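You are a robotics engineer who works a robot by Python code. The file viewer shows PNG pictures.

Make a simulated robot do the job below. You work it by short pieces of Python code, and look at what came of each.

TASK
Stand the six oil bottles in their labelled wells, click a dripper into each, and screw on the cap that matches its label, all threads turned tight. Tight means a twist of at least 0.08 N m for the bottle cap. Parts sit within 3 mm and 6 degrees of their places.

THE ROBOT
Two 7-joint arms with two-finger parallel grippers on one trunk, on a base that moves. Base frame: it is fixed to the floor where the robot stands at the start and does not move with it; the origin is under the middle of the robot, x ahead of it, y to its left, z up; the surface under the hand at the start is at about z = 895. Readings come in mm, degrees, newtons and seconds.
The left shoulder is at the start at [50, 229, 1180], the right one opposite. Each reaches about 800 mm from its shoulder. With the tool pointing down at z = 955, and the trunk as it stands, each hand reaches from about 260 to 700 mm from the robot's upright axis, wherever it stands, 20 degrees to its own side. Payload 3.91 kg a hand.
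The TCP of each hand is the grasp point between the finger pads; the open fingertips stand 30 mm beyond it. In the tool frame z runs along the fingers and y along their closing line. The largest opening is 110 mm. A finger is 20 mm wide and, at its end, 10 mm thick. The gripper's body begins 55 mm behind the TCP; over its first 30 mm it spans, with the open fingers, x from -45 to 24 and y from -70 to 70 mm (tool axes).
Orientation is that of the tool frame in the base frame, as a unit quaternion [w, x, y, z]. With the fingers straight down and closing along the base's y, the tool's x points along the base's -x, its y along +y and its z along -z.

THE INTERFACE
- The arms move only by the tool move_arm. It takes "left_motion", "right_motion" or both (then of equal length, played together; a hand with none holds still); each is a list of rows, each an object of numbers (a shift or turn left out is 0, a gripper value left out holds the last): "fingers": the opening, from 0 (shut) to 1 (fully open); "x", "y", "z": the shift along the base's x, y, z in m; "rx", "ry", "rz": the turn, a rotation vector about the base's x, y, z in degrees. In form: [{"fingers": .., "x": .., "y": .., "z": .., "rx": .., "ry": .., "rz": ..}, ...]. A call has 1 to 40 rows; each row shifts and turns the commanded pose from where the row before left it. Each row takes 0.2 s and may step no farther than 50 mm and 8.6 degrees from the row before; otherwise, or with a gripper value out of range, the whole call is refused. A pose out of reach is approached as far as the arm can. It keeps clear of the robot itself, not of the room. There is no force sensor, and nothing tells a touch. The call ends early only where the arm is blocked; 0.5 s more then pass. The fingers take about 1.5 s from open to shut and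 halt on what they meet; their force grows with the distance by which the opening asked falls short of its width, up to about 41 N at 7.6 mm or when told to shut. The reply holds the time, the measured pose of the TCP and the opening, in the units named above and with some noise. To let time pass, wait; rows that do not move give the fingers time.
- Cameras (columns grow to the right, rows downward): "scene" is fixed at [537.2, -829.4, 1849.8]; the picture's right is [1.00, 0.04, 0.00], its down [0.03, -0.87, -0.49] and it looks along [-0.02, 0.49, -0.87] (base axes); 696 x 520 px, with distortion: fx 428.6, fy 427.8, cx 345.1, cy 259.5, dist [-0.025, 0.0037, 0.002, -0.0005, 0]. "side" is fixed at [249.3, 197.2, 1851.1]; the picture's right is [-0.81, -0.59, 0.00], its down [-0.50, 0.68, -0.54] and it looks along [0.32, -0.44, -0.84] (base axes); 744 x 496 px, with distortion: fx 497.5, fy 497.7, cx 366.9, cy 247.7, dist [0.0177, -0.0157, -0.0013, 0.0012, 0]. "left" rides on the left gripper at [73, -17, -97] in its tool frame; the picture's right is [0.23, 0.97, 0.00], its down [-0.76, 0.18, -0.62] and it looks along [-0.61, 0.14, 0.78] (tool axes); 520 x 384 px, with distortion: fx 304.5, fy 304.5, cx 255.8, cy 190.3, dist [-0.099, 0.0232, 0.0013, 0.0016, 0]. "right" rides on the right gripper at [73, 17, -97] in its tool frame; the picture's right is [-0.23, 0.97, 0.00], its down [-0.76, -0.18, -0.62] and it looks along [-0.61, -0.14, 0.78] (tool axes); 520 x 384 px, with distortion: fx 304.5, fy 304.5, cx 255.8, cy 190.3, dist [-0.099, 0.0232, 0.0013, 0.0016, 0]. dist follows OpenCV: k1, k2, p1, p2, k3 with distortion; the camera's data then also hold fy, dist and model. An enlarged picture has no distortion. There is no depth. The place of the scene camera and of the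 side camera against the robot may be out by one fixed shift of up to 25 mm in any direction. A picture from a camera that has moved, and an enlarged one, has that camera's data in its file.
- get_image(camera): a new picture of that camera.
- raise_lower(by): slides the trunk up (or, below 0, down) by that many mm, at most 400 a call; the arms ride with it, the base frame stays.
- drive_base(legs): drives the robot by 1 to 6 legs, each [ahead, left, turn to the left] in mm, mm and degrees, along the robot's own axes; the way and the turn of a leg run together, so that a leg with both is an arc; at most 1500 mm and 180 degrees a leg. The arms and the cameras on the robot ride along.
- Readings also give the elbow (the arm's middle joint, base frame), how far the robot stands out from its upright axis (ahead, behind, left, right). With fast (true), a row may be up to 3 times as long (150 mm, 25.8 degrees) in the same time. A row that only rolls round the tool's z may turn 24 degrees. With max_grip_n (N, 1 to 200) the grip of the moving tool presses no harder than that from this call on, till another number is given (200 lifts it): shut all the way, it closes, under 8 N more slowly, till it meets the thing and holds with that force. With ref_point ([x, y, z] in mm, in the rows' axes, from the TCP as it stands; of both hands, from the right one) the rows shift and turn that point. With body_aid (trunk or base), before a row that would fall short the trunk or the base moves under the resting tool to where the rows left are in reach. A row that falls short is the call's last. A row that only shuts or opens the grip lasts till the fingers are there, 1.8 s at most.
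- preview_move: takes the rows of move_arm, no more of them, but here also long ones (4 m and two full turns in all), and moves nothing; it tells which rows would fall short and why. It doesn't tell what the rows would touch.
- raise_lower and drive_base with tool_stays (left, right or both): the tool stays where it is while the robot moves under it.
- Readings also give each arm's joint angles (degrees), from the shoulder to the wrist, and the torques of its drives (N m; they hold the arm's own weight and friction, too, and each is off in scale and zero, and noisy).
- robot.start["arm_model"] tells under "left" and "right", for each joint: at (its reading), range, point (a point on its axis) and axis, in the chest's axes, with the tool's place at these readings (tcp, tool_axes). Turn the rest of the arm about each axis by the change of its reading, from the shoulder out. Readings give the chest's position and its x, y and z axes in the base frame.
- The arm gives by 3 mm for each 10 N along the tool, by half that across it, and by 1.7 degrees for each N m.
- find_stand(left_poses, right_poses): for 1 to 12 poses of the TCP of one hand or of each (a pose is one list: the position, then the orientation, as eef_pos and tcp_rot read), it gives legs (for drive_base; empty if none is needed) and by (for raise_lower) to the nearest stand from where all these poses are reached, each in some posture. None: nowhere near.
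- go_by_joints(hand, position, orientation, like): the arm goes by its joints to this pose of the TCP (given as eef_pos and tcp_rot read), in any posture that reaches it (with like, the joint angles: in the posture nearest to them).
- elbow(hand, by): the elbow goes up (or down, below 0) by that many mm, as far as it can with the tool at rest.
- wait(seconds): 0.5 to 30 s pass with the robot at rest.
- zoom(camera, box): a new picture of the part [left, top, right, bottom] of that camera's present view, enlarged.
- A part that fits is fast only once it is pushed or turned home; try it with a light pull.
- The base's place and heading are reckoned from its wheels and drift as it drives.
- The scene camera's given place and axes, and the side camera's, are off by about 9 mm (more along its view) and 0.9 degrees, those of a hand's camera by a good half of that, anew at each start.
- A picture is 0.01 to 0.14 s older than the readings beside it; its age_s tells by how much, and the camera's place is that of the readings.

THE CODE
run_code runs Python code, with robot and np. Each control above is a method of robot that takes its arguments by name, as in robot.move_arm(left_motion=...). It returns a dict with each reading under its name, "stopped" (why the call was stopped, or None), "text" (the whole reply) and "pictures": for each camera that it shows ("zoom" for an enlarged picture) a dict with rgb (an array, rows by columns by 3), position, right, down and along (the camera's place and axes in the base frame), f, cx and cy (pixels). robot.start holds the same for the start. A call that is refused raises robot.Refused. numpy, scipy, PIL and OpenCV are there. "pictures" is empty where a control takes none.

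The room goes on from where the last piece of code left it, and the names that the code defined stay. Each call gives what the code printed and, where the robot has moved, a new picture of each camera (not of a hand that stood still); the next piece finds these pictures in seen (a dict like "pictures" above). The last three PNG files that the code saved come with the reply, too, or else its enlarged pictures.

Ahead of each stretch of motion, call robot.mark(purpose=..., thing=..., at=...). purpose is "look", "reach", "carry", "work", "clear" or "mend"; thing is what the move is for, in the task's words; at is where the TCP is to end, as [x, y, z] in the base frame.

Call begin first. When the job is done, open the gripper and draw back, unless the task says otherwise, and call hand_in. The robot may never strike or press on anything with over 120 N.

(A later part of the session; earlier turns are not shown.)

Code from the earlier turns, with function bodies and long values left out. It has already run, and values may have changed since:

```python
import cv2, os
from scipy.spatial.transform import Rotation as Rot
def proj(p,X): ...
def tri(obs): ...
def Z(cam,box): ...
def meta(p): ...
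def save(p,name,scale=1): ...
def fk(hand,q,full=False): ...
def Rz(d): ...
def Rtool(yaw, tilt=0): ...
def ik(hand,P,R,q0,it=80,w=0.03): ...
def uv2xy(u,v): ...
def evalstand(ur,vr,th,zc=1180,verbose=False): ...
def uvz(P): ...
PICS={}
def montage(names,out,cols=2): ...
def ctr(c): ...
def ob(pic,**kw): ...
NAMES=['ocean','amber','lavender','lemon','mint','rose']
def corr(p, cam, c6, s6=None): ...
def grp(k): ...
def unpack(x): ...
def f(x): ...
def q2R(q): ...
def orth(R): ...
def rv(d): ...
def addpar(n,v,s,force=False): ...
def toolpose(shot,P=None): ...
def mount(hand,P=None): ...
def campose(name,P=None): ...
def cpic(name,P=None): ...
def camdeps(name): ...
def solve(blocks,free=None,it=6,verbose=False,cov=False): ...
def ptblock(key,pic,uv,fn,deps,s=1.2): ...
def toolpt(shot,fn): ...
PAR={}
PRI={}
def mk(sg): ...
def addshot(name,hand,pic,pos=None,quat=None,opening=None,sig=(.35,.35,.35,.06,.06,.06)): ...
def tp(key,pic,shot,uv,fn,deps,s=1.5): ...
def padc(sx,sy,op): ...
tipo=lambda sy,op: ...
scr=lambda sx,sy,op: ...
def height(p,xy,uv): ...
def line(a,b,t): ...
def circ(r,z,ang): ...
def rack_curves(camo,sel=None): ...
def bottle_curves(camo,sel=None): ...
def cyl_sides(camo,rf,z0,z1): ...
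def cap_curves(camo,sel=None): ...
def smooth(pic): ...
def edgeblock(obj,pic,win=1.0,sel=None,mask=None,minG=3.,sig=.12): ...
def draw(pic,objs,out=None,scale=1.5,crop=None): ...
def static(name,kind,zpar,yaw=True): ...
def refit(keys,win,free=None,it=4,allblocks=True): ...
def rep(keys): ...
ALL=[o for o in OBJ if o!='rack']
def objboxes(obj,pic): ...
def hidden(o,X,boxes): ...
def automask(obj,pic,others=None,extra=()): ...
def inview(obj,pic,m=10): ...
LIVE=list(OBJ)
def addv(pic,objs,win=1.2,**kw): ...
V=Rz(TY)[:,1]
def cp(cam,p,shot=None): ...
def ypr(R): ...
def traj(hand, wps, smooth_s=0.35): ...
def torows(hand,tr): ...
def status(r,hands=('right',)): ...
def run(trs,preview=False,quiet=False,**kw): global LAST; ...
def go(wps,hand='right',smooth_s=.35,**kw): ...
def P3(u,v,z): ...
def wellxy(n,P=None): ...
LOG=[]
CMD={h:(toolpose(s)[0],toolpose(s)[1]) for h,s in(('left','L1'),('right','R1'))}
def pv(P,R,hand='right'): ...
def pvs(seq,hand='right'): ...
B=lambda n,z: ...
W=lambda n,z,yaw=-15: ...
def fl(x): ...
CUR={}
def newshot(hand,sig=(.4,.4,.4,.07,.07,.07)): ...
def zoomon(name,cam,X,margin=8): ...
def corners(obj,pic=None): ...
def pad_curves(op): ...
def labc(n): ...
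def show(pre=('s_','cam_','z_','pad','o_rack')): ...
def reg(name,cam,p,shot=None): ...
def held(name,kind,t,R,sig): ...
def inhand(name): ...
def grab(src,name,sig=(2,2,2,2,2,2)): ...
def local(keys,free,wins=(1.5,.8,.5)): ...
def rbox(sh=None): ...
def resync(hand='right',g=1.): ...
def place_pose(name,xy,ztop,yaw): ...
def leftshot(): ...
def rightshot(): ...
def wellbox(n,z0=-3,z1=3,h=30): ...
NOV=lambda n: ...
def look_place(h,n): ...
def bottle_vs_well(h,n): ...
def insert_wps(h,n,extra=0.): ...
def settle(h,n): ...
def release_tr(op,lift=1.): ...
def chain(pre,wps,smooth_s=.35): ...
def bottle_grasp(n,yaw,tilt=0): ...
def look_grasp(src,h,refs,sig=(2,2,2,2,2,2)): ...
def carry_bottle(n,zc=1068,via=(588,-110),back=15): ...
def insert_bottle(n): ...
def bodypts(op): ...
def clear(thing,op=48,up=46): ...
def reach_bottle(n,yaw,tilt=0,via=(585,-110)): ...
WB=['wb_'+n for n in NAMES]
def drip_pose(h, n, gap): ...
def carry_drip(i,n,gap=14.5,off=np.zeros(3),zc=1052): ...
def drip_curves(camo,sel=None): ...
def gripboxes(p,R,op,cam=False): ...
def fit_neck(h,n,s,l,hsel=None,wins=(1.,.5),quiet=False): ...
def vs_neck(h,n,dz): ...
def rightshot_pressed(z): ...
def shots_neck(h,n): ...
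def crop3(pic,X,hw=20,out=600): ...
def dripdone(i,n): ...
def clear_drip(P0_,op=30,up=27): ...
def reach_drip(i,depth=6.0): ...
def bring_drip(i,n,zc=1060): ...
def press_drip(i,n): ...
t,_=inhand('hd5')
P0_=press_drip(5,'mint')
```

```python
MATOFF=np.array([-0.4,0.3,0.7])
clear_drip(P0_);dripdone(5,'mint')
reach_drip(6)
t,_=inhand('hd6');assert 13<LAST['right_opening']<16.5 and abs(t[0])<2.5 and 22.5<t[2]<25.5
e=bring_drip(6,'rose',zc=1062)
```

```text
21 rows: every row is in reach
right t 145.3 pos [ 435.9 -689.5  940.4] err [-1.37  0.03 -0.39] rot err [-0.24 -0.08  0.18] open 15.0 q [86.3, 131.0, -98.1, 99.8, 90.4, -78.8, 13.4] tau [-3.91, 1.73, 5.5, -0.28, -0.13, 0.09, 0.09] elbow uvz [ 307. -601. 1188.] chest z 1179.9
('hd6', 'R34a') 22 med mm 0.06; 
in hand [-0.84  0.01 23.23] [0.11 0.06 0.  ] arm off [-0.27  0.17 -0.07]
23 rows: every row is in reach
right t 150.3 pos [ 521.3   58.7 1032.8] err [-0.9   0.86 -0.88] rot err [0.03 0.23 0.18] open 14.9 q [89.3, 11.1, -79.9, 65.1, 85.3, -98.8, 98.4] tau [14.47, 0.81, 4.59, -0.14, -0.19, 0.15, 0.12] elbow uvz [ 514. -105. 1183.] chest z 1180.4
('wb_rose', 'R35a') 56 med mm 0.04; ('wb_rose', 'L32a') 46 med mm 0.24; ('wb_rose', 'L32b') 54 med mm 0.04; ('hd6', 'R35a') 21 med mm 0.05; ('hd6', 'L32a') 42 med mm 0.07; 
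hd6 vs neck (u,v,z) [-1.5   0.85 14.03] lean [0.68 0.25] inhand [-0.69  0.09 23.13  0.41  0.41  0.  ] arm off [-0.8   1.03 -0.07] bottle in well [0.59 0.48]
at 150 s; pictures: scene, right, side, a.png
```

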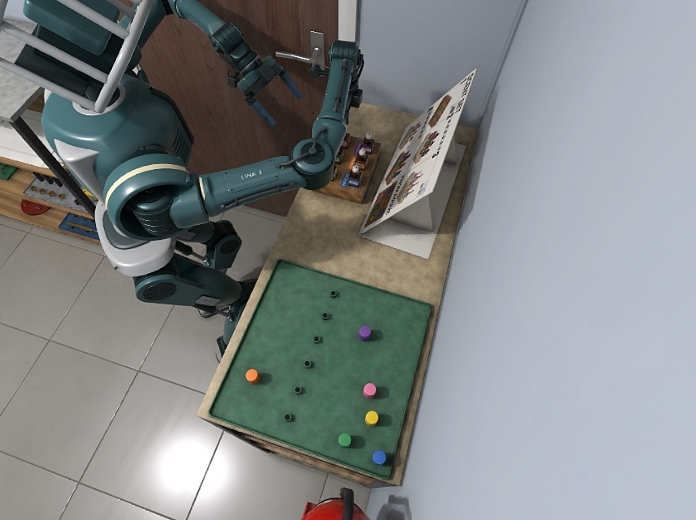

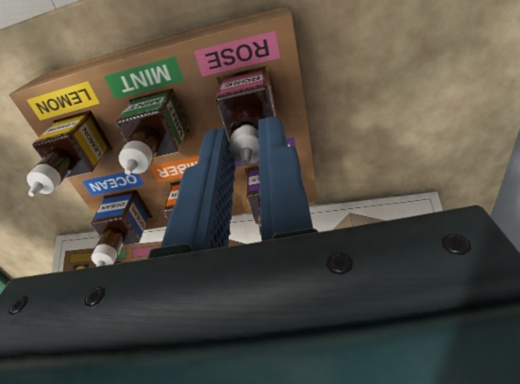

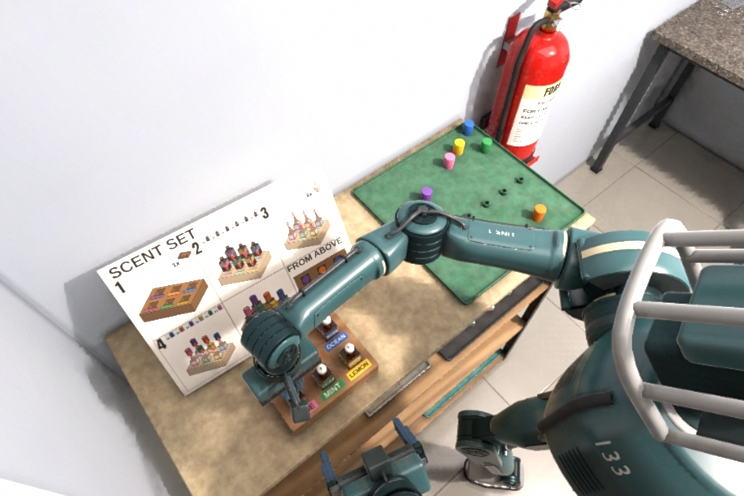

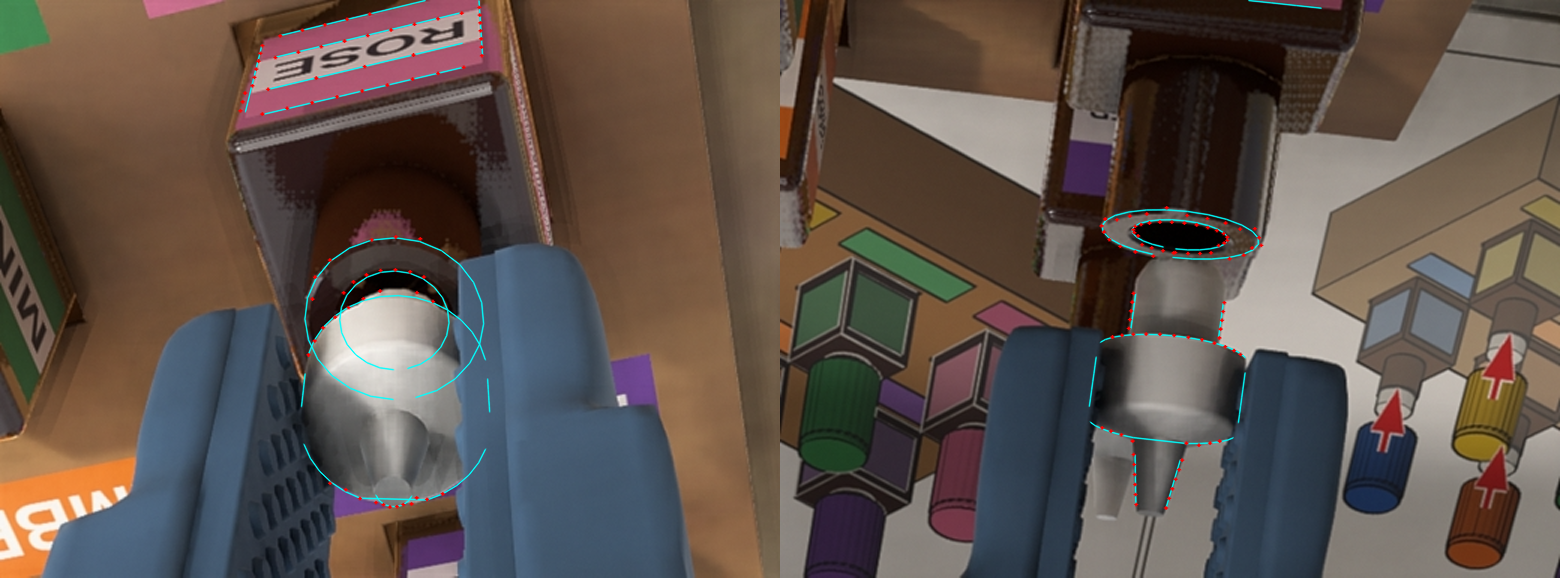

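```python
P0_=press_drip(6,'rose')
```

```text
resync [-0.8   1.03 -0.07] [0.03 0.13 0.24]
right t 152.1 pos [ 521.9   58.  1019.7] err [-0.68  0.31  5.63] rot err [ 0.08 -0.24 -0.06] open 14.9 q [87.8, 11.6, -80.3, 65.7, 84.1, -97.5, 98.7] tau [9.75, 0.65, 1.29, -0.75, -0.25, -0.29, 0.16] elbow uvz [ 515. -108. 1172.] chest z 1178.6
pressed: above the seat by 0.1
right t 153.0 pos [ 522.7   58.1 1022.9] err [0.12 0.41 0.03] rot err [-0.24 -0.08 -0.17] open 14.9 q [88.2, 11.4, -80.1, 65.4, 84.2, -98.2, 98.8] tau [15.59, 0.72, 5.14, -0.42, -0.17, 0.07, 0.06] elbow uvz [ 514. -107. 1174.] chest z 1179.0
at 153 s; pictures: scene, right, side, a.png
```

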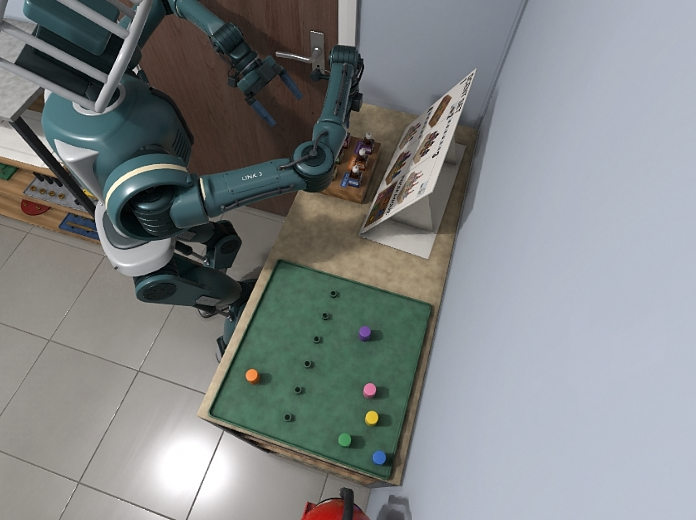

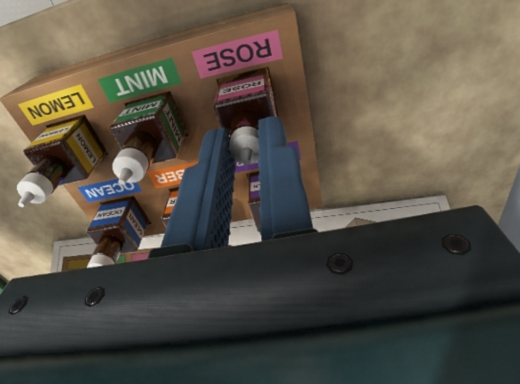

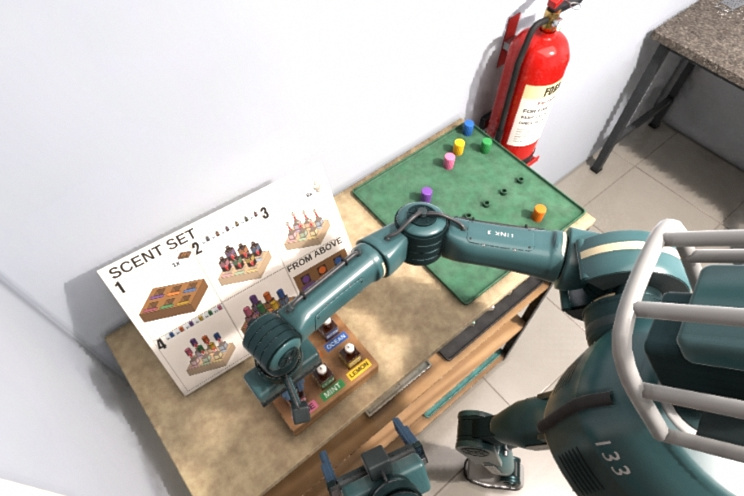

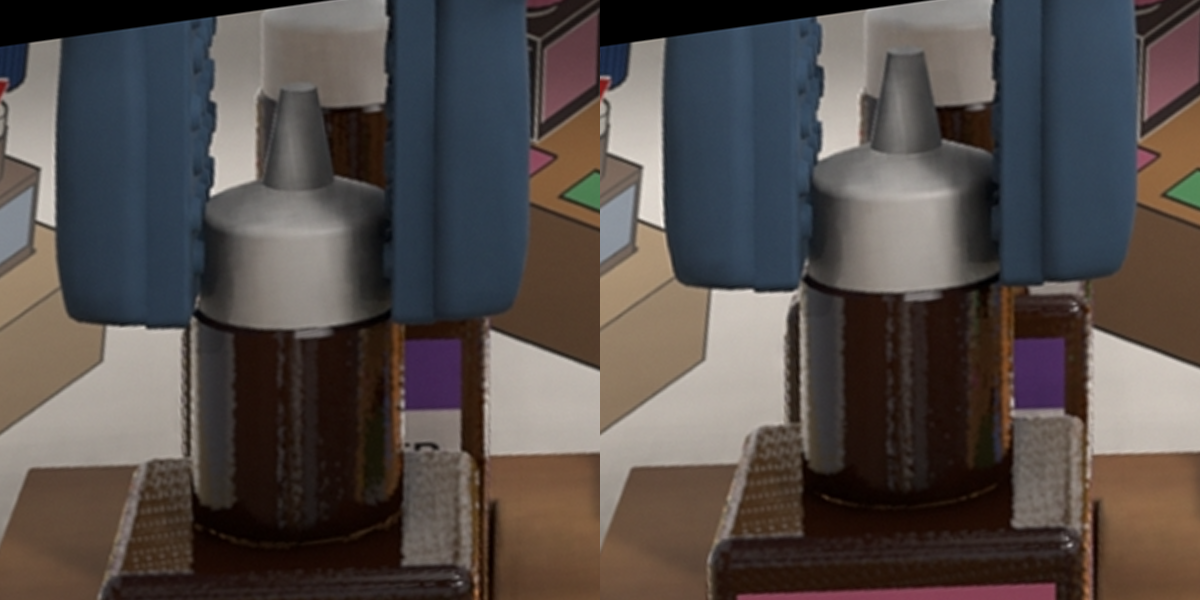

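```python
def armpts(r,hand='right'):
    A=np.array(r['chest axes']).T;c=np.array(r['chest position']);p,R,pts,axs=fk(hand,r[hand+'_joint angles'],True)
    return pts@A.T+c,axs@A.T,A@p+c
pts,axs,pp=armpts(LAST);print(pp,LAST['right_eef_pos']);Wc=pts[5];a6=axs[5];fa=np.cross(a6,[0,0,1]);fa/=np.linalg.norm(fa);print(Wc,a6,fa)
box=np.array([Wc+[i*90,j*90,k] for i in(-1,1) for j in(-1,1) for k in(-150,60)])
ims=[]
for cam in('scene','side'):
    zoomon('tmpw',cam,box,2);p=cpic('tmpw');im=np.ascontiguousarray(p['rgb']).astype(np.uint8).copy()
    ang=np.linspace(0,2*np.pi,40)
    for off,r_,col in[(-35,38,(255,255,0)),(35,38,(255,255,0)),(0,38,(255,0,0)),(55,12,(0,255,0)),(-55,12,(0,255,0))]:
        X=Wc+off*a6+r_*(np.outer(np.cos(ang),fa)+np.outer(np.sin(ang),[0,0,1]));cv2.polylines(im,[proj(p,X).astype(np.int32)],False,col,1,cv2.LINE_AA)
    ims.append(im)
montage(ims,'a.png')
zoomon('tmpw','scene',[P3(700,-700,1000),P3(880,-450,900),P3(880,-700,1200),P3(700,-450,900)],2);save(PICS['tmpw']['p'],'b.png',1.3)
```

```text
[ 521.93   56.96 1022.12] [522.7, 58.1, 1022.9]
[ 521.37   57.98 1212.12] [ 0.99 -0.11  0.  ] [-0.11 -0.99  0.  ]
at 153 s; pictures: a.png, b.png
```

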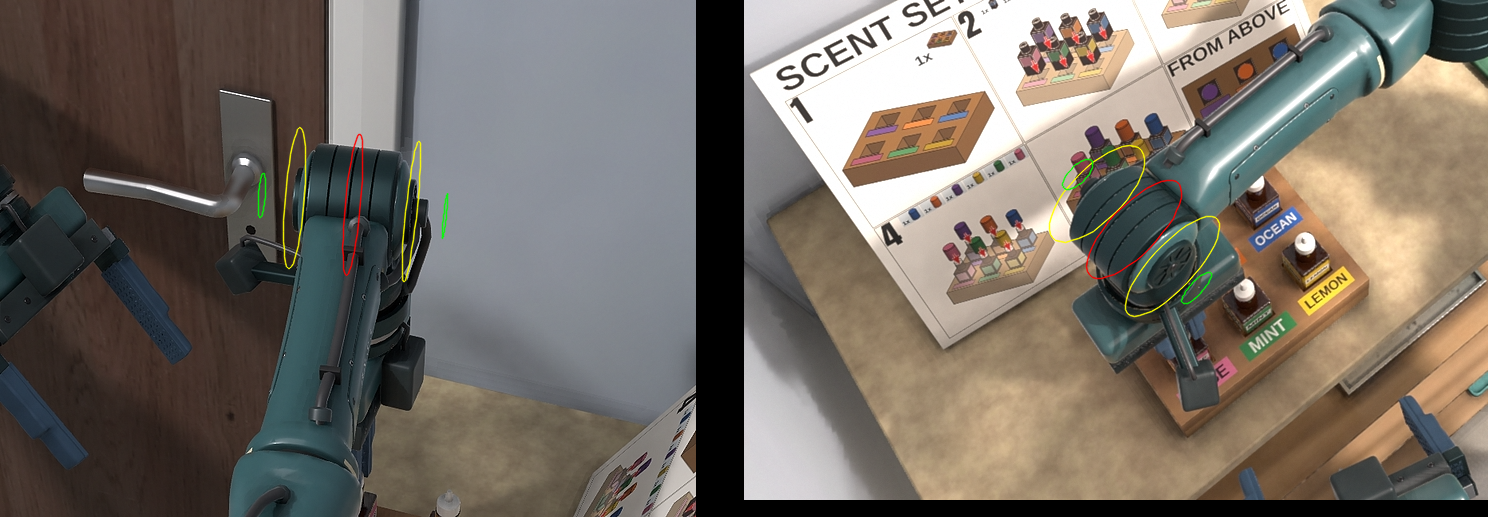

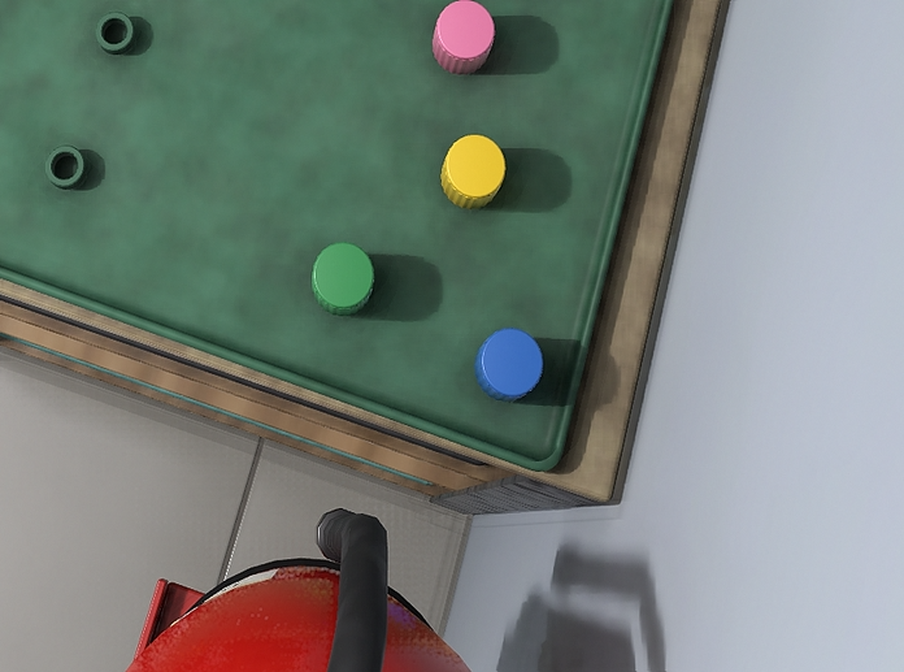

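```python
clear_drip(P0_,op=34);dripdone(6,'rose')
YAW=[-15.]
def yawpath(wps,y1,ia,ib,wmax=41.,smooth_s=.35):
    # positions as in traj; the yaw runs evenly from its present value to y1 over legs ia..ib-1
    p=CMD['right'][0];T=[]
    for w in wps: T.append(max(np.linalg.norm(np.array(w['p'])-p)/w.get('v',230),1e-3));p=np.array(w['p'])
    T=np.array(T);y0=YAW[0];need=abs(y1-y0)/wmax;have=T[ia:ib].sum()
    if need>have: T[ia:ib]*=need/have;have=need
    out=[];p=CMD['right'][0];acc=0
    for i,w in enumerate(wps):
        dy=(y1-y0)*T[i]/have if ia<=i<ib else 0;k=int(abs(dy)//60)+1
        for j in range(1,k+1):
            o=dict(p=p+(np.array(w['p'])-p)*j/k,R=Rtool(y0+acc+dy*j/k),t=T[i]/k,v=1e9,w=wmax+1)
            if 'f' in w and j==1:o['f']=w['f']
            out.append(o)
        acc+=dy;p=np.array(w['p'])
    return traj('right',out,smooth_s)
def allpts(op):
    cam=np.array([[73+i*22,17+j*22,-108+k*24] for i in(-1,1) for j in(-1,1) for k in(-1,1)],float)
    b=bodypts(op);b=b[:-48];ring=np.array([[42*np.cos(a),42*np.sin(a),z] for a in np.linspace(0,6.28,16) for z in(-120,-220)])
    return np.r_[b,cam,ring]
def margins(tr,op=40):
    X=uvz(np.vstack([allpts(op)@R.T+p for p,R,_ in tr]))
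    wall=867-X[:,0].max();hose=(np.hypot(X[:,0]-762,X[:,1]+653)-12).min();ext=(np.hypot(X[:,0]-750,X[:,1]+745)-88).min()
    us=615+(X[:,1]+70)*.08+(X[:,2]-900)*143/257;d1=(us-X[:,0])*.874;d2=-88-X[:,1];d3=X[:,2]-1160
    sheet=np.max([d1,d2,d3],0).min()
    pl,Rl=toolpose(CUR['left']);Lp=uvz(np.array([[x,y,z] for x in(-10,10) for y in(-70,-55,55,70) for z in(30,0,-30)]+[[x,y,z] for x in(-46,24) for y in(-66,0,66) for z in(-55,-110)])@Rl.T+pl)
    lh=np.min(np.linalg.norm(X[:,None]-Lp[None],axis=2))
    print('margins wall %.0f hose %.0f ext %.0f sheet %.0f left hand %.0f'%(wall,hose,ext,sheet,lh));return min(wall,hose,ext,sheet,lh)
CAPD=22.
def reach_cap(n,yaw,via=(585,-110),off=np.zeros(3),zv=1055):
    o=PAR['o_c_'+n];Pg=np.r_[o,PAR['z_c'][0]-CAPD+30]-off;p0=CMD['right'][0];d=Pg-P3(*via,Pg[2]);d/=np.linalg.norm(d)
    wps=[dict(p=P3(*via,max(zv,p0[2])),f=40),dict(p=Pg+[0,0,55]-16*d),dict(p=Pg+[0,0,26],v=90)]
    tr=yawpath(wps,yaw,0,2);m=margins(tr+[(Pg,Rtool(yaw),0)])
    r=run({'right':tr},preview=True);assert 'every row' in r['text'] and m>10
    robot.mark(purpose='reach',thing=n+' bottle cap',at=[float(x) for x in Pg])
    run({'right':tr});YAW[0]=yaw
    s=rightshot();zoomon(s+'a','right',corners('c_'+n),14);reg(s+'b','right',Z('right',[0,0,520,270]),s)
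    ks=addv(s+'a',['c_'+n],1.8)+addv(s+'b',[o for o in ALL if o in LIVE and o!='c_'+n and inview(o,s+'b')],1.5)
    PRI['o_c_'+n]=(PAR['o_c_'+n].copy(),np.array([.25,.25]))
    local(ks,['s_'+s,'o_c_'+n]);rep(ks);print('arm off',toolpose(s)[0]-CMD['right'][0],Rot.from_matrix(toolpose(s)[1]@CMD['right'][1].T).as_rotvec(degrees=True))
    montage([draw(s+'a',['c_'+n],scale=1.5),draw(s+'b',[o for o in LIVE if o in ALL],scale=1.5)],'a.png')
reach_cap('ocean',-10,off=np.array([.8,-.3,0]))
```

```text
margins wall 16 hose 14 ext 23 sheet 57 left hand 68
22 rows: every row is in reach
right t 159.5 pos [ 628.3 -760.5  968.7] err [ 0.28 -0.87 -0.09] rot err [-0.13 -0.22 -0.21] open 39.7 q [72.8, 84.5, -72.6, 25.0, 89.0, -88.5, -19.5] tau [4.02, 5.51, 2.1, -0.39, -0.21, 0.07, 0.13] elbow uvz [ 515. -479. 1165.] chest z 1174.3
('c_ocean', 'R36a') 48 med mm 0.04; ('c_lemon', 'R36b') 48 med mm 0.06; 
arm off [ 0.25 -0.11  0.23] [-0.08 -0.21 -0.22]
at 160 s; pictures: scene, right, side, a.png
```

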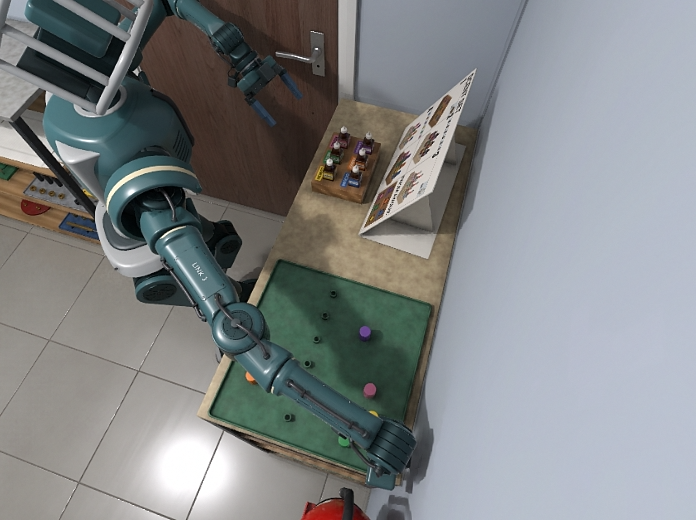

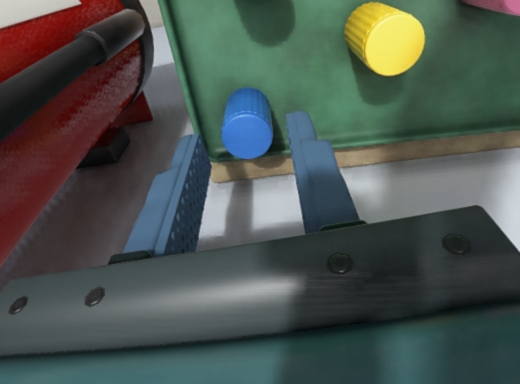

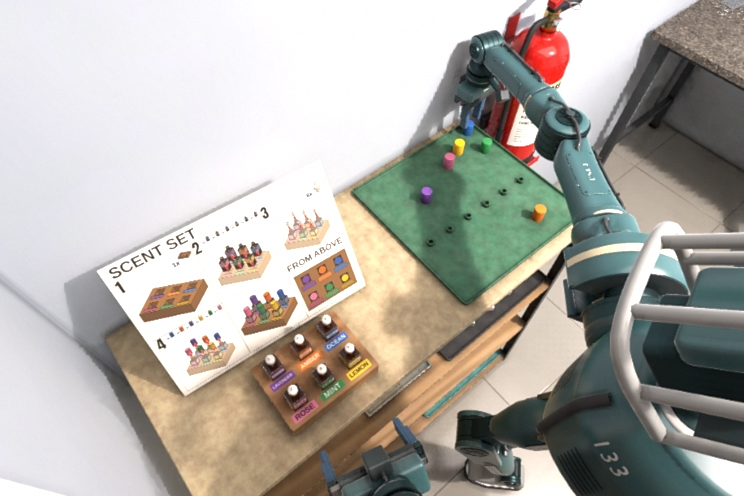

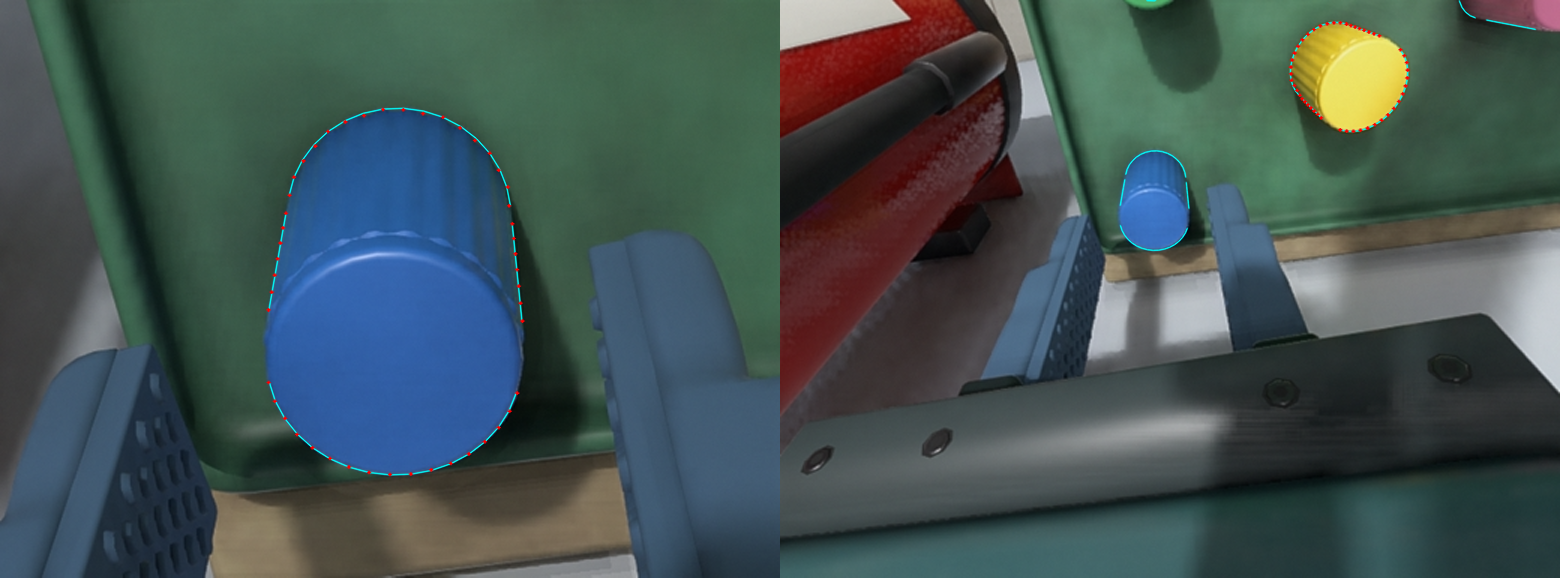

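```python
NW=[0]
def survey(tag,show_=True):
    X=np.vstack([corners('wb_'+n) for n in NAMES]+[corners('rack')[1::2]]);a,b='sd_'+tag,'sc_'+tag
    zoomon(a,'side',X,3);zoomon(b,'scene',X,3);l=leftshot();zoomon(l+'b','left',np.r_[X,X+[0,0,25]],2)
    lab=lambda c:c[0] in 'hv'
    old=PAR['o_rack'].copy()
    for n in NAMES: PRI['o_wb_'+n]=(PAR['o_wb_'+n].copy(),np.array([1.,1.,3.]))
    ks=[]
    for pic in(a,b,l+'b'): ks+=addv(pic,['rack'],1.2,others=[o for o in LIVE if o!='rack'])+addv(pic,WB,1.2,sel=lab)
    local(ks,['s_'+l,'o_rack']+['o_'+w for w in WB],(1.2,.7,.5))
    print('rack moved',PAR['o_rack']-old,'left',toolpose(l)[0])
    for n in NAMES: print(n,Rz(-PAR['o_rack'][2])[:2,:2]@(PAR['o_wb_'+n][:2]-wellxy(n)),round(PAR['o_wb_'+n][2]-PAR['o_rack'][2],1),end=' | ')
    print()
    if show_: montage([a,b,PICS[l+'b']['p']['rgb'][::-1,::-1]],'b.png',3)
    return ks
ks=survey('w2');RACK0=PAR['o_rack'].copy()
GRIP=10
def grip_cap(n):
    resync(g=1.);Pg=np.r_[PAR['o_c_'+n],PAR['z_c'][0]-CAPD+30];R=Rtool(YAW[0])
    tr=traj('right',[dict(p=Pg+[0,0,16],R=R,v=60),dict(p=Pg,v=70)],.2);tr.append((Pg,R,0))
    run({'right':tr},max_grip_n=GRIP)
    s,ks=look_grasp('c_'+n,'hc_'+n,ALL,sig=(1,.3,.5,.7,.7,.01))
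    montage([draw(s+'a',['hc_'+n],scale=1.5),draw(s+'b',[o for o in LIVE if o in ALL],scale=1.5)],'a.png')
grip_cap('ocean')
```

```text
rack moved [-0.    0.03  0.02] left [ 353.89   72.73 1068.22]
ocean [-0.36 -0.45] -0.8 | amber [-0.17 -0.43] -0.2 | lavender [-0.13  0.05] 0.0 | lemon [0.03 0.02] -0.3 | mint [-0.5   0.33] -0.1 | rose [ 0.87 -0.61] -0.4 | 
resync [ 0.25 -0.11  0.23] [-0.08 -0.21 -0.22]
right t 161.8 pos [ 629.  -758.7  942.7] err [ 0.06  1.21 -0.09] rot err [-0.08  0.35 -0.1 ] open 24.9 q [67.6, 82.0, -73.2, 21.1, 93.7, -85.4, -21.3] tau [3.64, 6.87, 1.47, -0.84, -0.19, 0.03, 0.15] elbow uvz [ 525. -467. 1156.] chest z 1174.3
('hc_ocean', 'R37a') 33 med mm 0.02; ('c_lemon', 'R37b') 48 med mm 0.05; 
in hand [ 0.05 -0.06  8.18] [ 0.12 -0.07  0.  ] arm off [0.35 0.26 0.03]
at 162 s; pictures: scene, right, side, a.png
```

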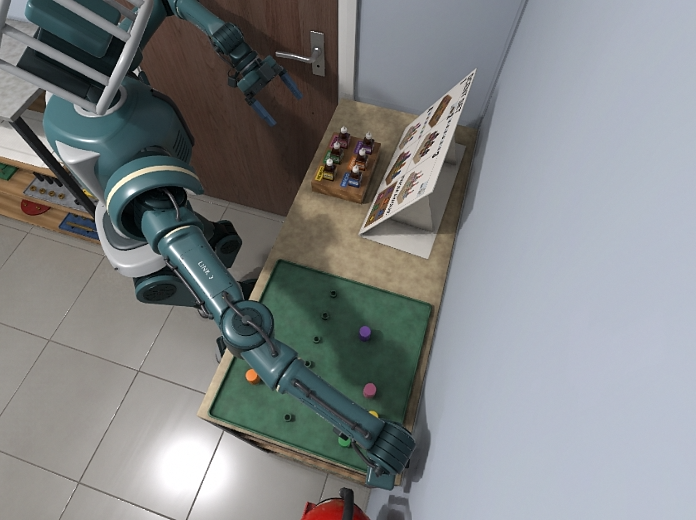

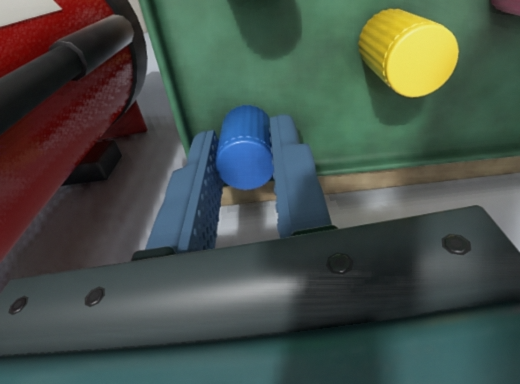

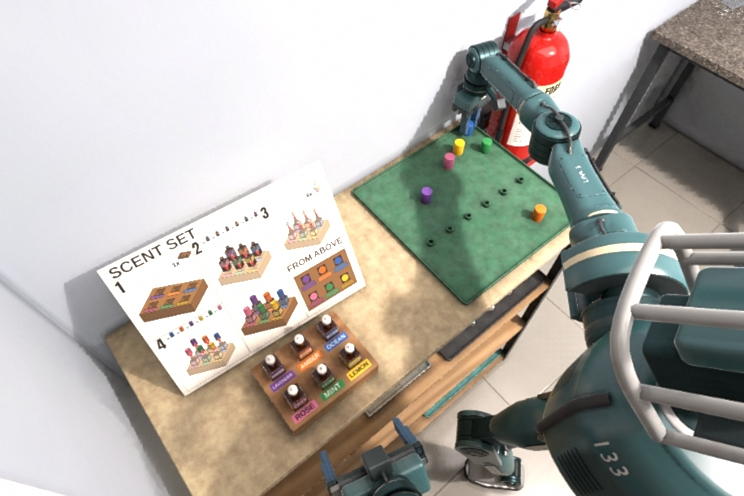

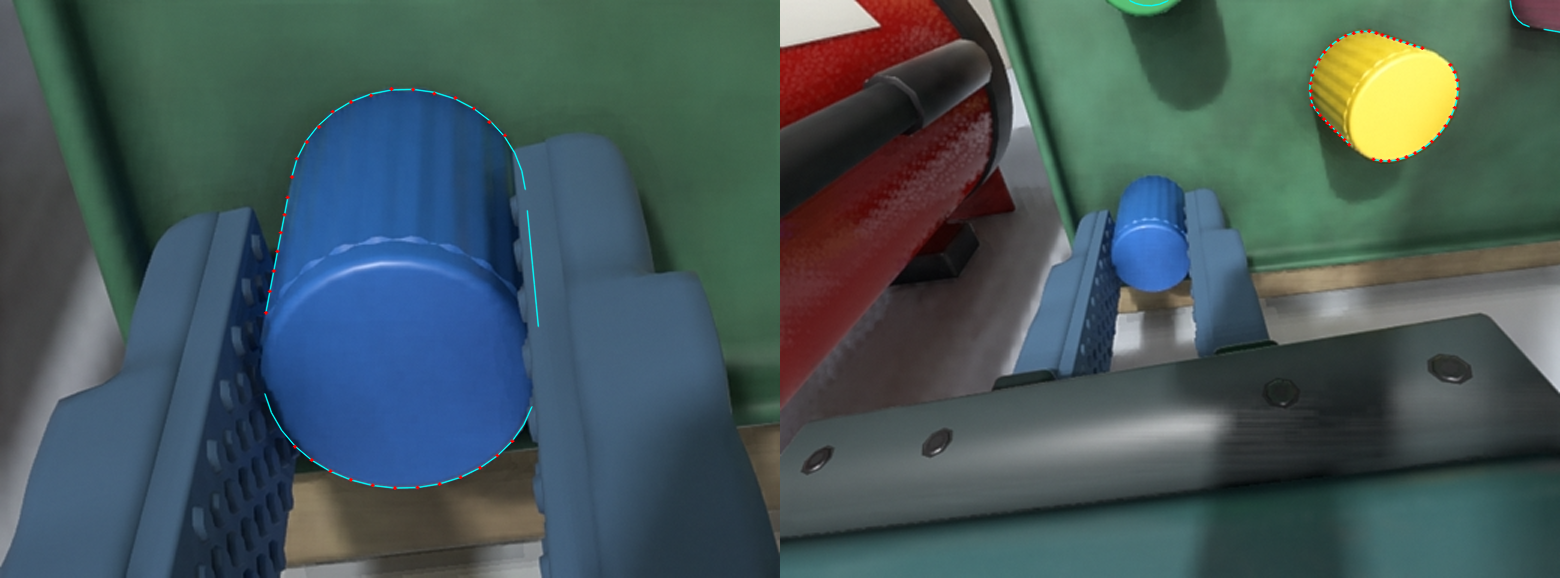

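```python
HC=35.3
def cap_pose(n,zb,yaw):
    # zb: height of the cap's lower rim
    t,R=inhand('hc_'+n);Rt=Rtool(yaw);return np.r_[PAR['o_wb_'+n][:2],zb]-Rt@(t+[0,0,HC]),Rt
def carry_cap(n,yaw,via=(585,-110),zc=1072,off=np.zeros(3),ia=1,zb=1001.):
    h='hc_'+n;PRI['h_'+h]=(PAR['h_'+h].copy(),np.array([.4,.25,.4,.5,.5,.01]))
    Pp,Rp=cap_pose(n,zb,yaw);Pp=Pp-off;p0=CMD['right'][0];d=P3(*via,p0[2])-p0;d/=np.linalg.norm(d)
    wps=[dict(p=p0+[0,0,36],v=130),dict(p=p0+[0,0,60]+45*d),dict(p=P3(*via,zc-6)),dict(p=np.r_[(Pp-3*V)[:2],zc]),dict(p=np.r_[Pp[:2],Pp[2]+12],v=80),dict(p=Pp,v=50)]
    tr=yawpath(wps,yaw,ia,5);m=margins(tr,26)
    r=run({'right':tr},preview=True);assert 'every row' in r['text'] and m>10
    robot.mark(purpose='carry',thing=n+' bottle cap',at=[float(x) for x in Pp-[0,0,22]])
    run({'right':tr});YAW[0]=yaw
def shots_cap(n,pressed=False):
    h='hc_'+n;s=rightshot_pressed(0) if pressed else rightshot();l=leftshot();c=np.r_[PAR['o_wb_'+n][:2],PAR['z_wb'][0]]
    zoomon(s+'a','right',np.r_[corners(h),corners('wb_'+n)[1::2]],10);reg(s+'b','right',Z('right',[0,0,520,270]),s)
    zoomon(l+'a','left',np.r_[corners(h),[c-[0,0,30]]],3);zoomon(l+'b','left',np.vstack([corners('wb_'+n)[1::2] for n in NAMES]+[corners('rack')[1::2]]),2)
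    return s,l
carry_cap('ocean',243,off=np.array([-.6,0,0]))
s,l=shots_cap('ocean')
montage([draw(s+'a',['hc_ocean','wb_ocean'],scale=1.5),draw(l+'a',['hc_ocean','wd_ocean'],scale=1.5)],'a.png')
```

```text
margins wall 15 hose 15 ext 23 sheet 50 left hand 168
36 rows: every row is in reach
right t 169.3 pos [ 559.1  -80.  1045.6] err [-0.75  1.42  1.12] rot err [ 0.02 -0.26  0.34] open 24.9 q [88.4, 36.2, -76.8, 87.3, 87.8, -102.1, -162.6] tau [12.95, 0.88, 5.17, -0.15, -0.16, 0.15, 0.12] elbow uvz [ 570. -229. 1174.] chest z 1174.6
at 169 s; pictures: scene, right, side, a.png
```

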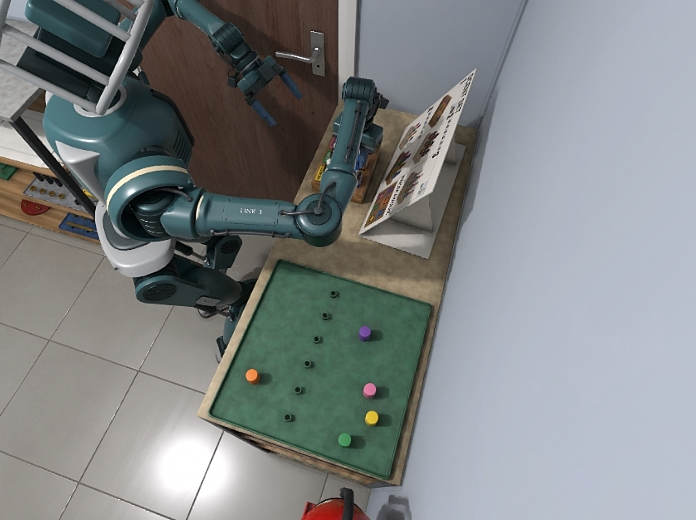

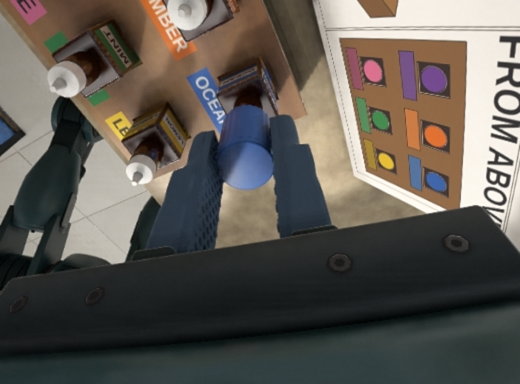

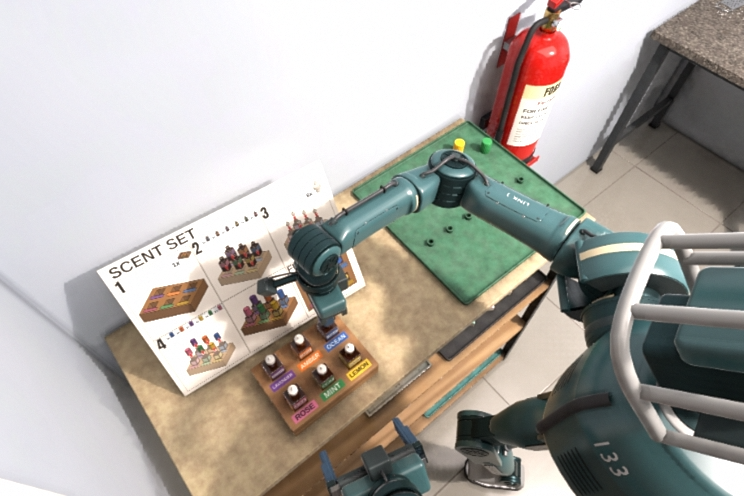

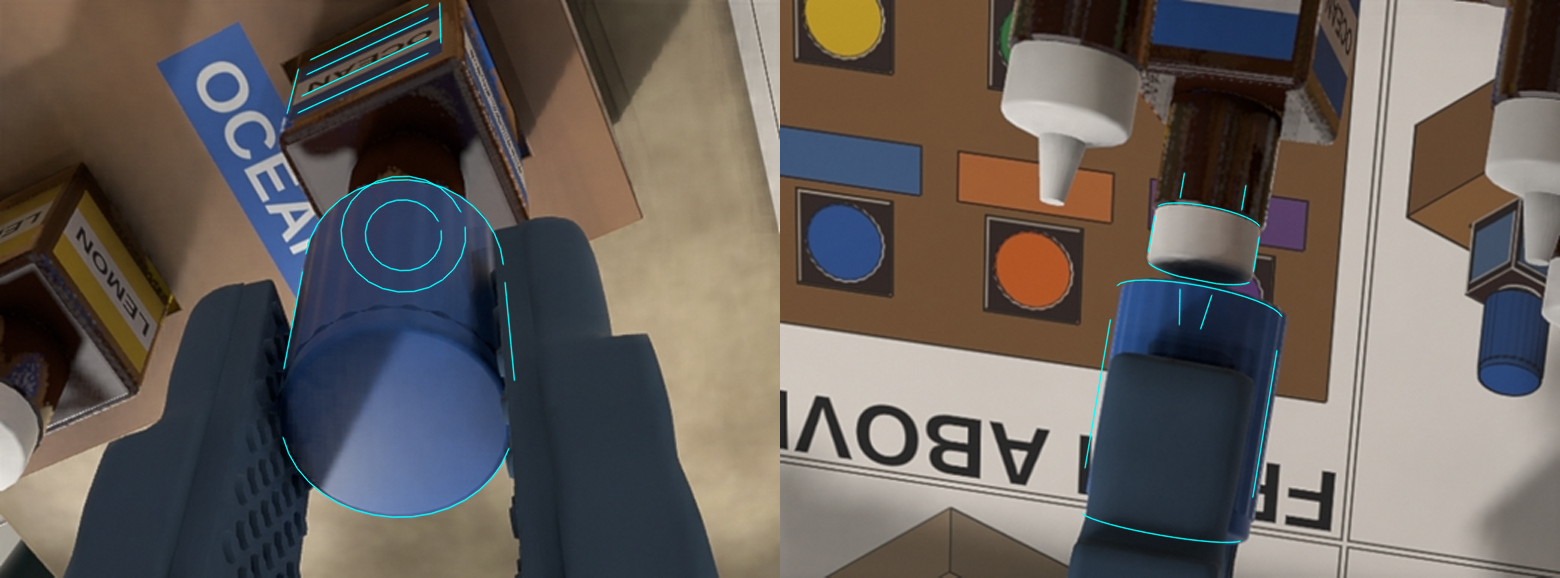

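```python
def fit_cap(n,s,l,wins=(1.,.5),target=True):
    h='hc_'+n;w='wb_'+n;oth=[o for o in WB if o!=w];nb=[o for o in LIVE if o!='rack'];lab=lambda c:c[0] in 'hv'
    wd=[o for o in LIVE if o.startswith('wd_') and o!='wd_'+n];fl=lambda c:c in('bot','s1','s-1','top')
    ks=addv(s+'b',['rack'],1.6,others=nb)+addv(s+'b',[o for o in oth if inview(o,s+'b')],1.5,sel=lab)+addv(s+'b',[o for o in wd if inview(o,s+'b')],1.5,sel=fl)+addv(l+'b',['rack'],1.,extra=rbox())+addv(l+'b',oth,1.,extra=rbox(),sel=lab)
    local(ks,['s_'+s,'s_'+l],(1.5,.7))
    if target: ks+=addv(s+'a',[w],1.,sel=lab)+addv(l+'a',[w],1.,extra=rbox(),sel=lab)+addv(l+'b',[w],1.,extra=rbox(),sel=lab)
    oo=[o for o in LIVE if o not in('wd_'+n,w)]
    ks+=addv(s+'a',[h],1.,others=oo)+addv(l+'a',[h],1.3,extra=rbox(),others=oo)
    PRI['o_'+w]=(PAR['o_'+w].copy(),np.array([.5,.5,3.]))
    sd=local(ks,['s_'+s,'s_'+l,'h_'+h,'o_'+w],wins);rep([k for k in ks if k[1] in(h,w)])
    e=vs_neck(h,n,HC);print('rim z',round(e[2]+PAR['z_wb'][0],2),'bottle yaw',round(PAR['o_'+w][2]-PAR['o_rack'][2],1));return e
e=fit_cap('ocean',s,l)
montage([draw(s+'b',LIVE,scale=1.5),draw(l+'a',['hc_ocean','wd_ocean'],scale=1.5)],'a.png')
print('j7 torque so far',np.mean([r['right_joint torques'][6] for r in LOG]),np.std([r['right_joint torques'][6] for r in LOG]))
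```

```text
('wb_ocean', 'R38a') 53 med mm 0.06; ('wb_ocean', 'L36a') 37 med mm 0.09; ('wb_ocean', 'L36b') 81 med mm 0.11; ('hc_ocean', 'R38a') 32 med mm 0.04; ('hc_ocean', 'L36a') 27 med mm 0.06; 
hc_ocean vs neck (u,v,z) [ 0.78  1.29 13.33] lean [-0.47  0.37] inhand [ 0.08 -0.12  8.23 -0.08 -0.13 -0.  ] arm off [0.33 1.14 0.76] bottle in well [-0.28 -0.57]
rim z 1001.71 bottle yaw -0.6
j7 torque so far 0.09796610169491526 0.03413729314266587
at 169 s; pictures: a.png
```

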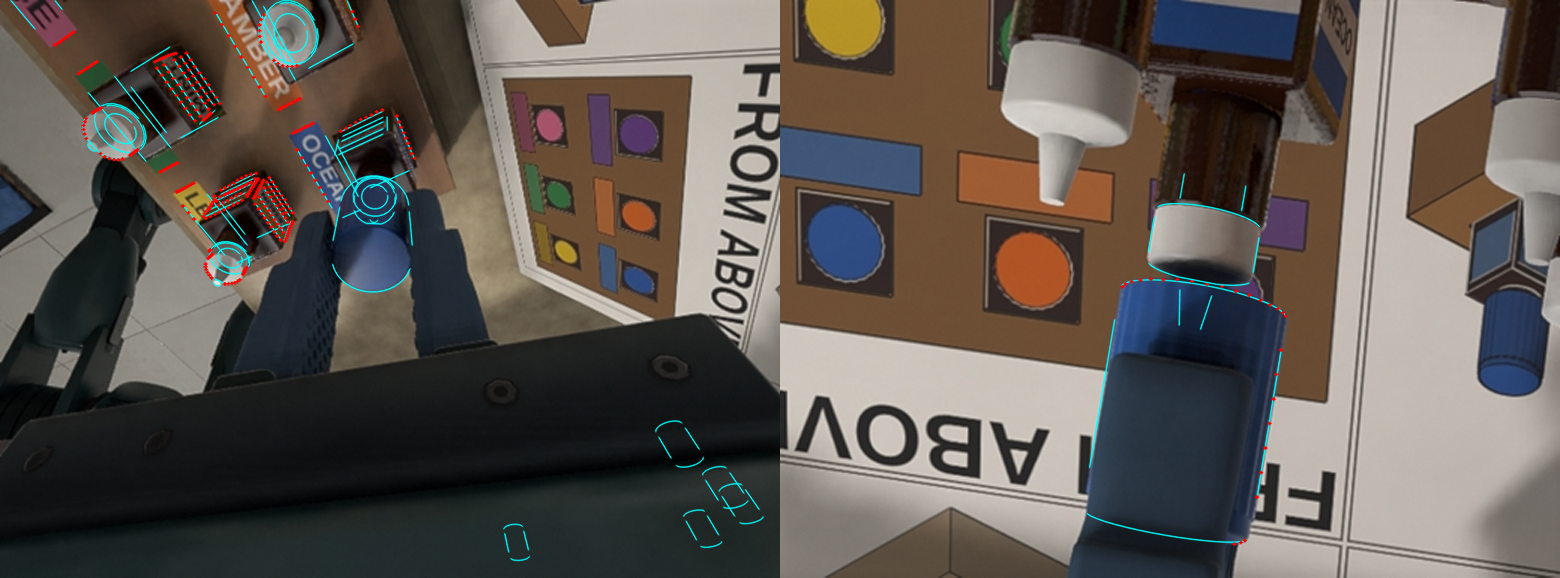

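```python
resync(g=1.)
Pa,Rp=cap_pose('ocean',998.5,YAW[0]);Pb,_=cap_pose('ocean',978.5,YAW[0])
r=go([dict(p=Pa,R=Rp,t=.3),dict(p=Pb+[0,0,7],v=28),dict(p=Pb,v=16)],smooth_s=.2)
s,l=shots_cap('ocean',True);e=fit_cap('ocean',s,l)
def capview(pics,n='ocean'):
    c=np.r_[PAR['o_wb_'+n][:2],PAR['z_wb'][0]-3];return [crop3(p,c,28,500) for p in pics]
montage([draw(s+'a',['hc_ocean'],scale=1.3)]+capview([l+'a']),'a.png')
```

```text
resync [0.33 1.14 0.76] [ 0.05 -0.27  0.37]
right t 171.2 pos [ 559.   -81.6 1022.2] err [-0.35  0.01  0.17] rot err [ 0.1   0.06 -0.33] open 24.9 q [86.0, 36.9, -77.3, 88.1, 86.5, -100.1, -162.1] tau [12.07, -0.08, 4.42, -0.64, -0.12, -0.02, 0.05] elbow uvz [ 570. -233. 1160.] chest z 1174.7
('wb_ocean', 'R39a') 46 med mm 0.07; ('wb_ocean', 'L37a') 61 med mm 0.06; ('wb_ocean', 'L37b') 80 med mm 0.09; ('hc_ocean', 'R39a') 33 med mm 0.04; ('hc_ocean', 'L37a') 23 med mm 0.09; 
hc_ocean vs neck (u,v,z) [-0.05 -0.32 -8.3 ] lean [-0.01  0.27] inhand [-0.02 -0.14  8.32 -0.04  0.03 -0.  ] arm off [-0.06 -0.36  1.67] bottle in well [-0.25 -0.86]
rim z 980.08 bottle yaw 0.2
at 171 s; pictures: scene, right, side, a.png
```

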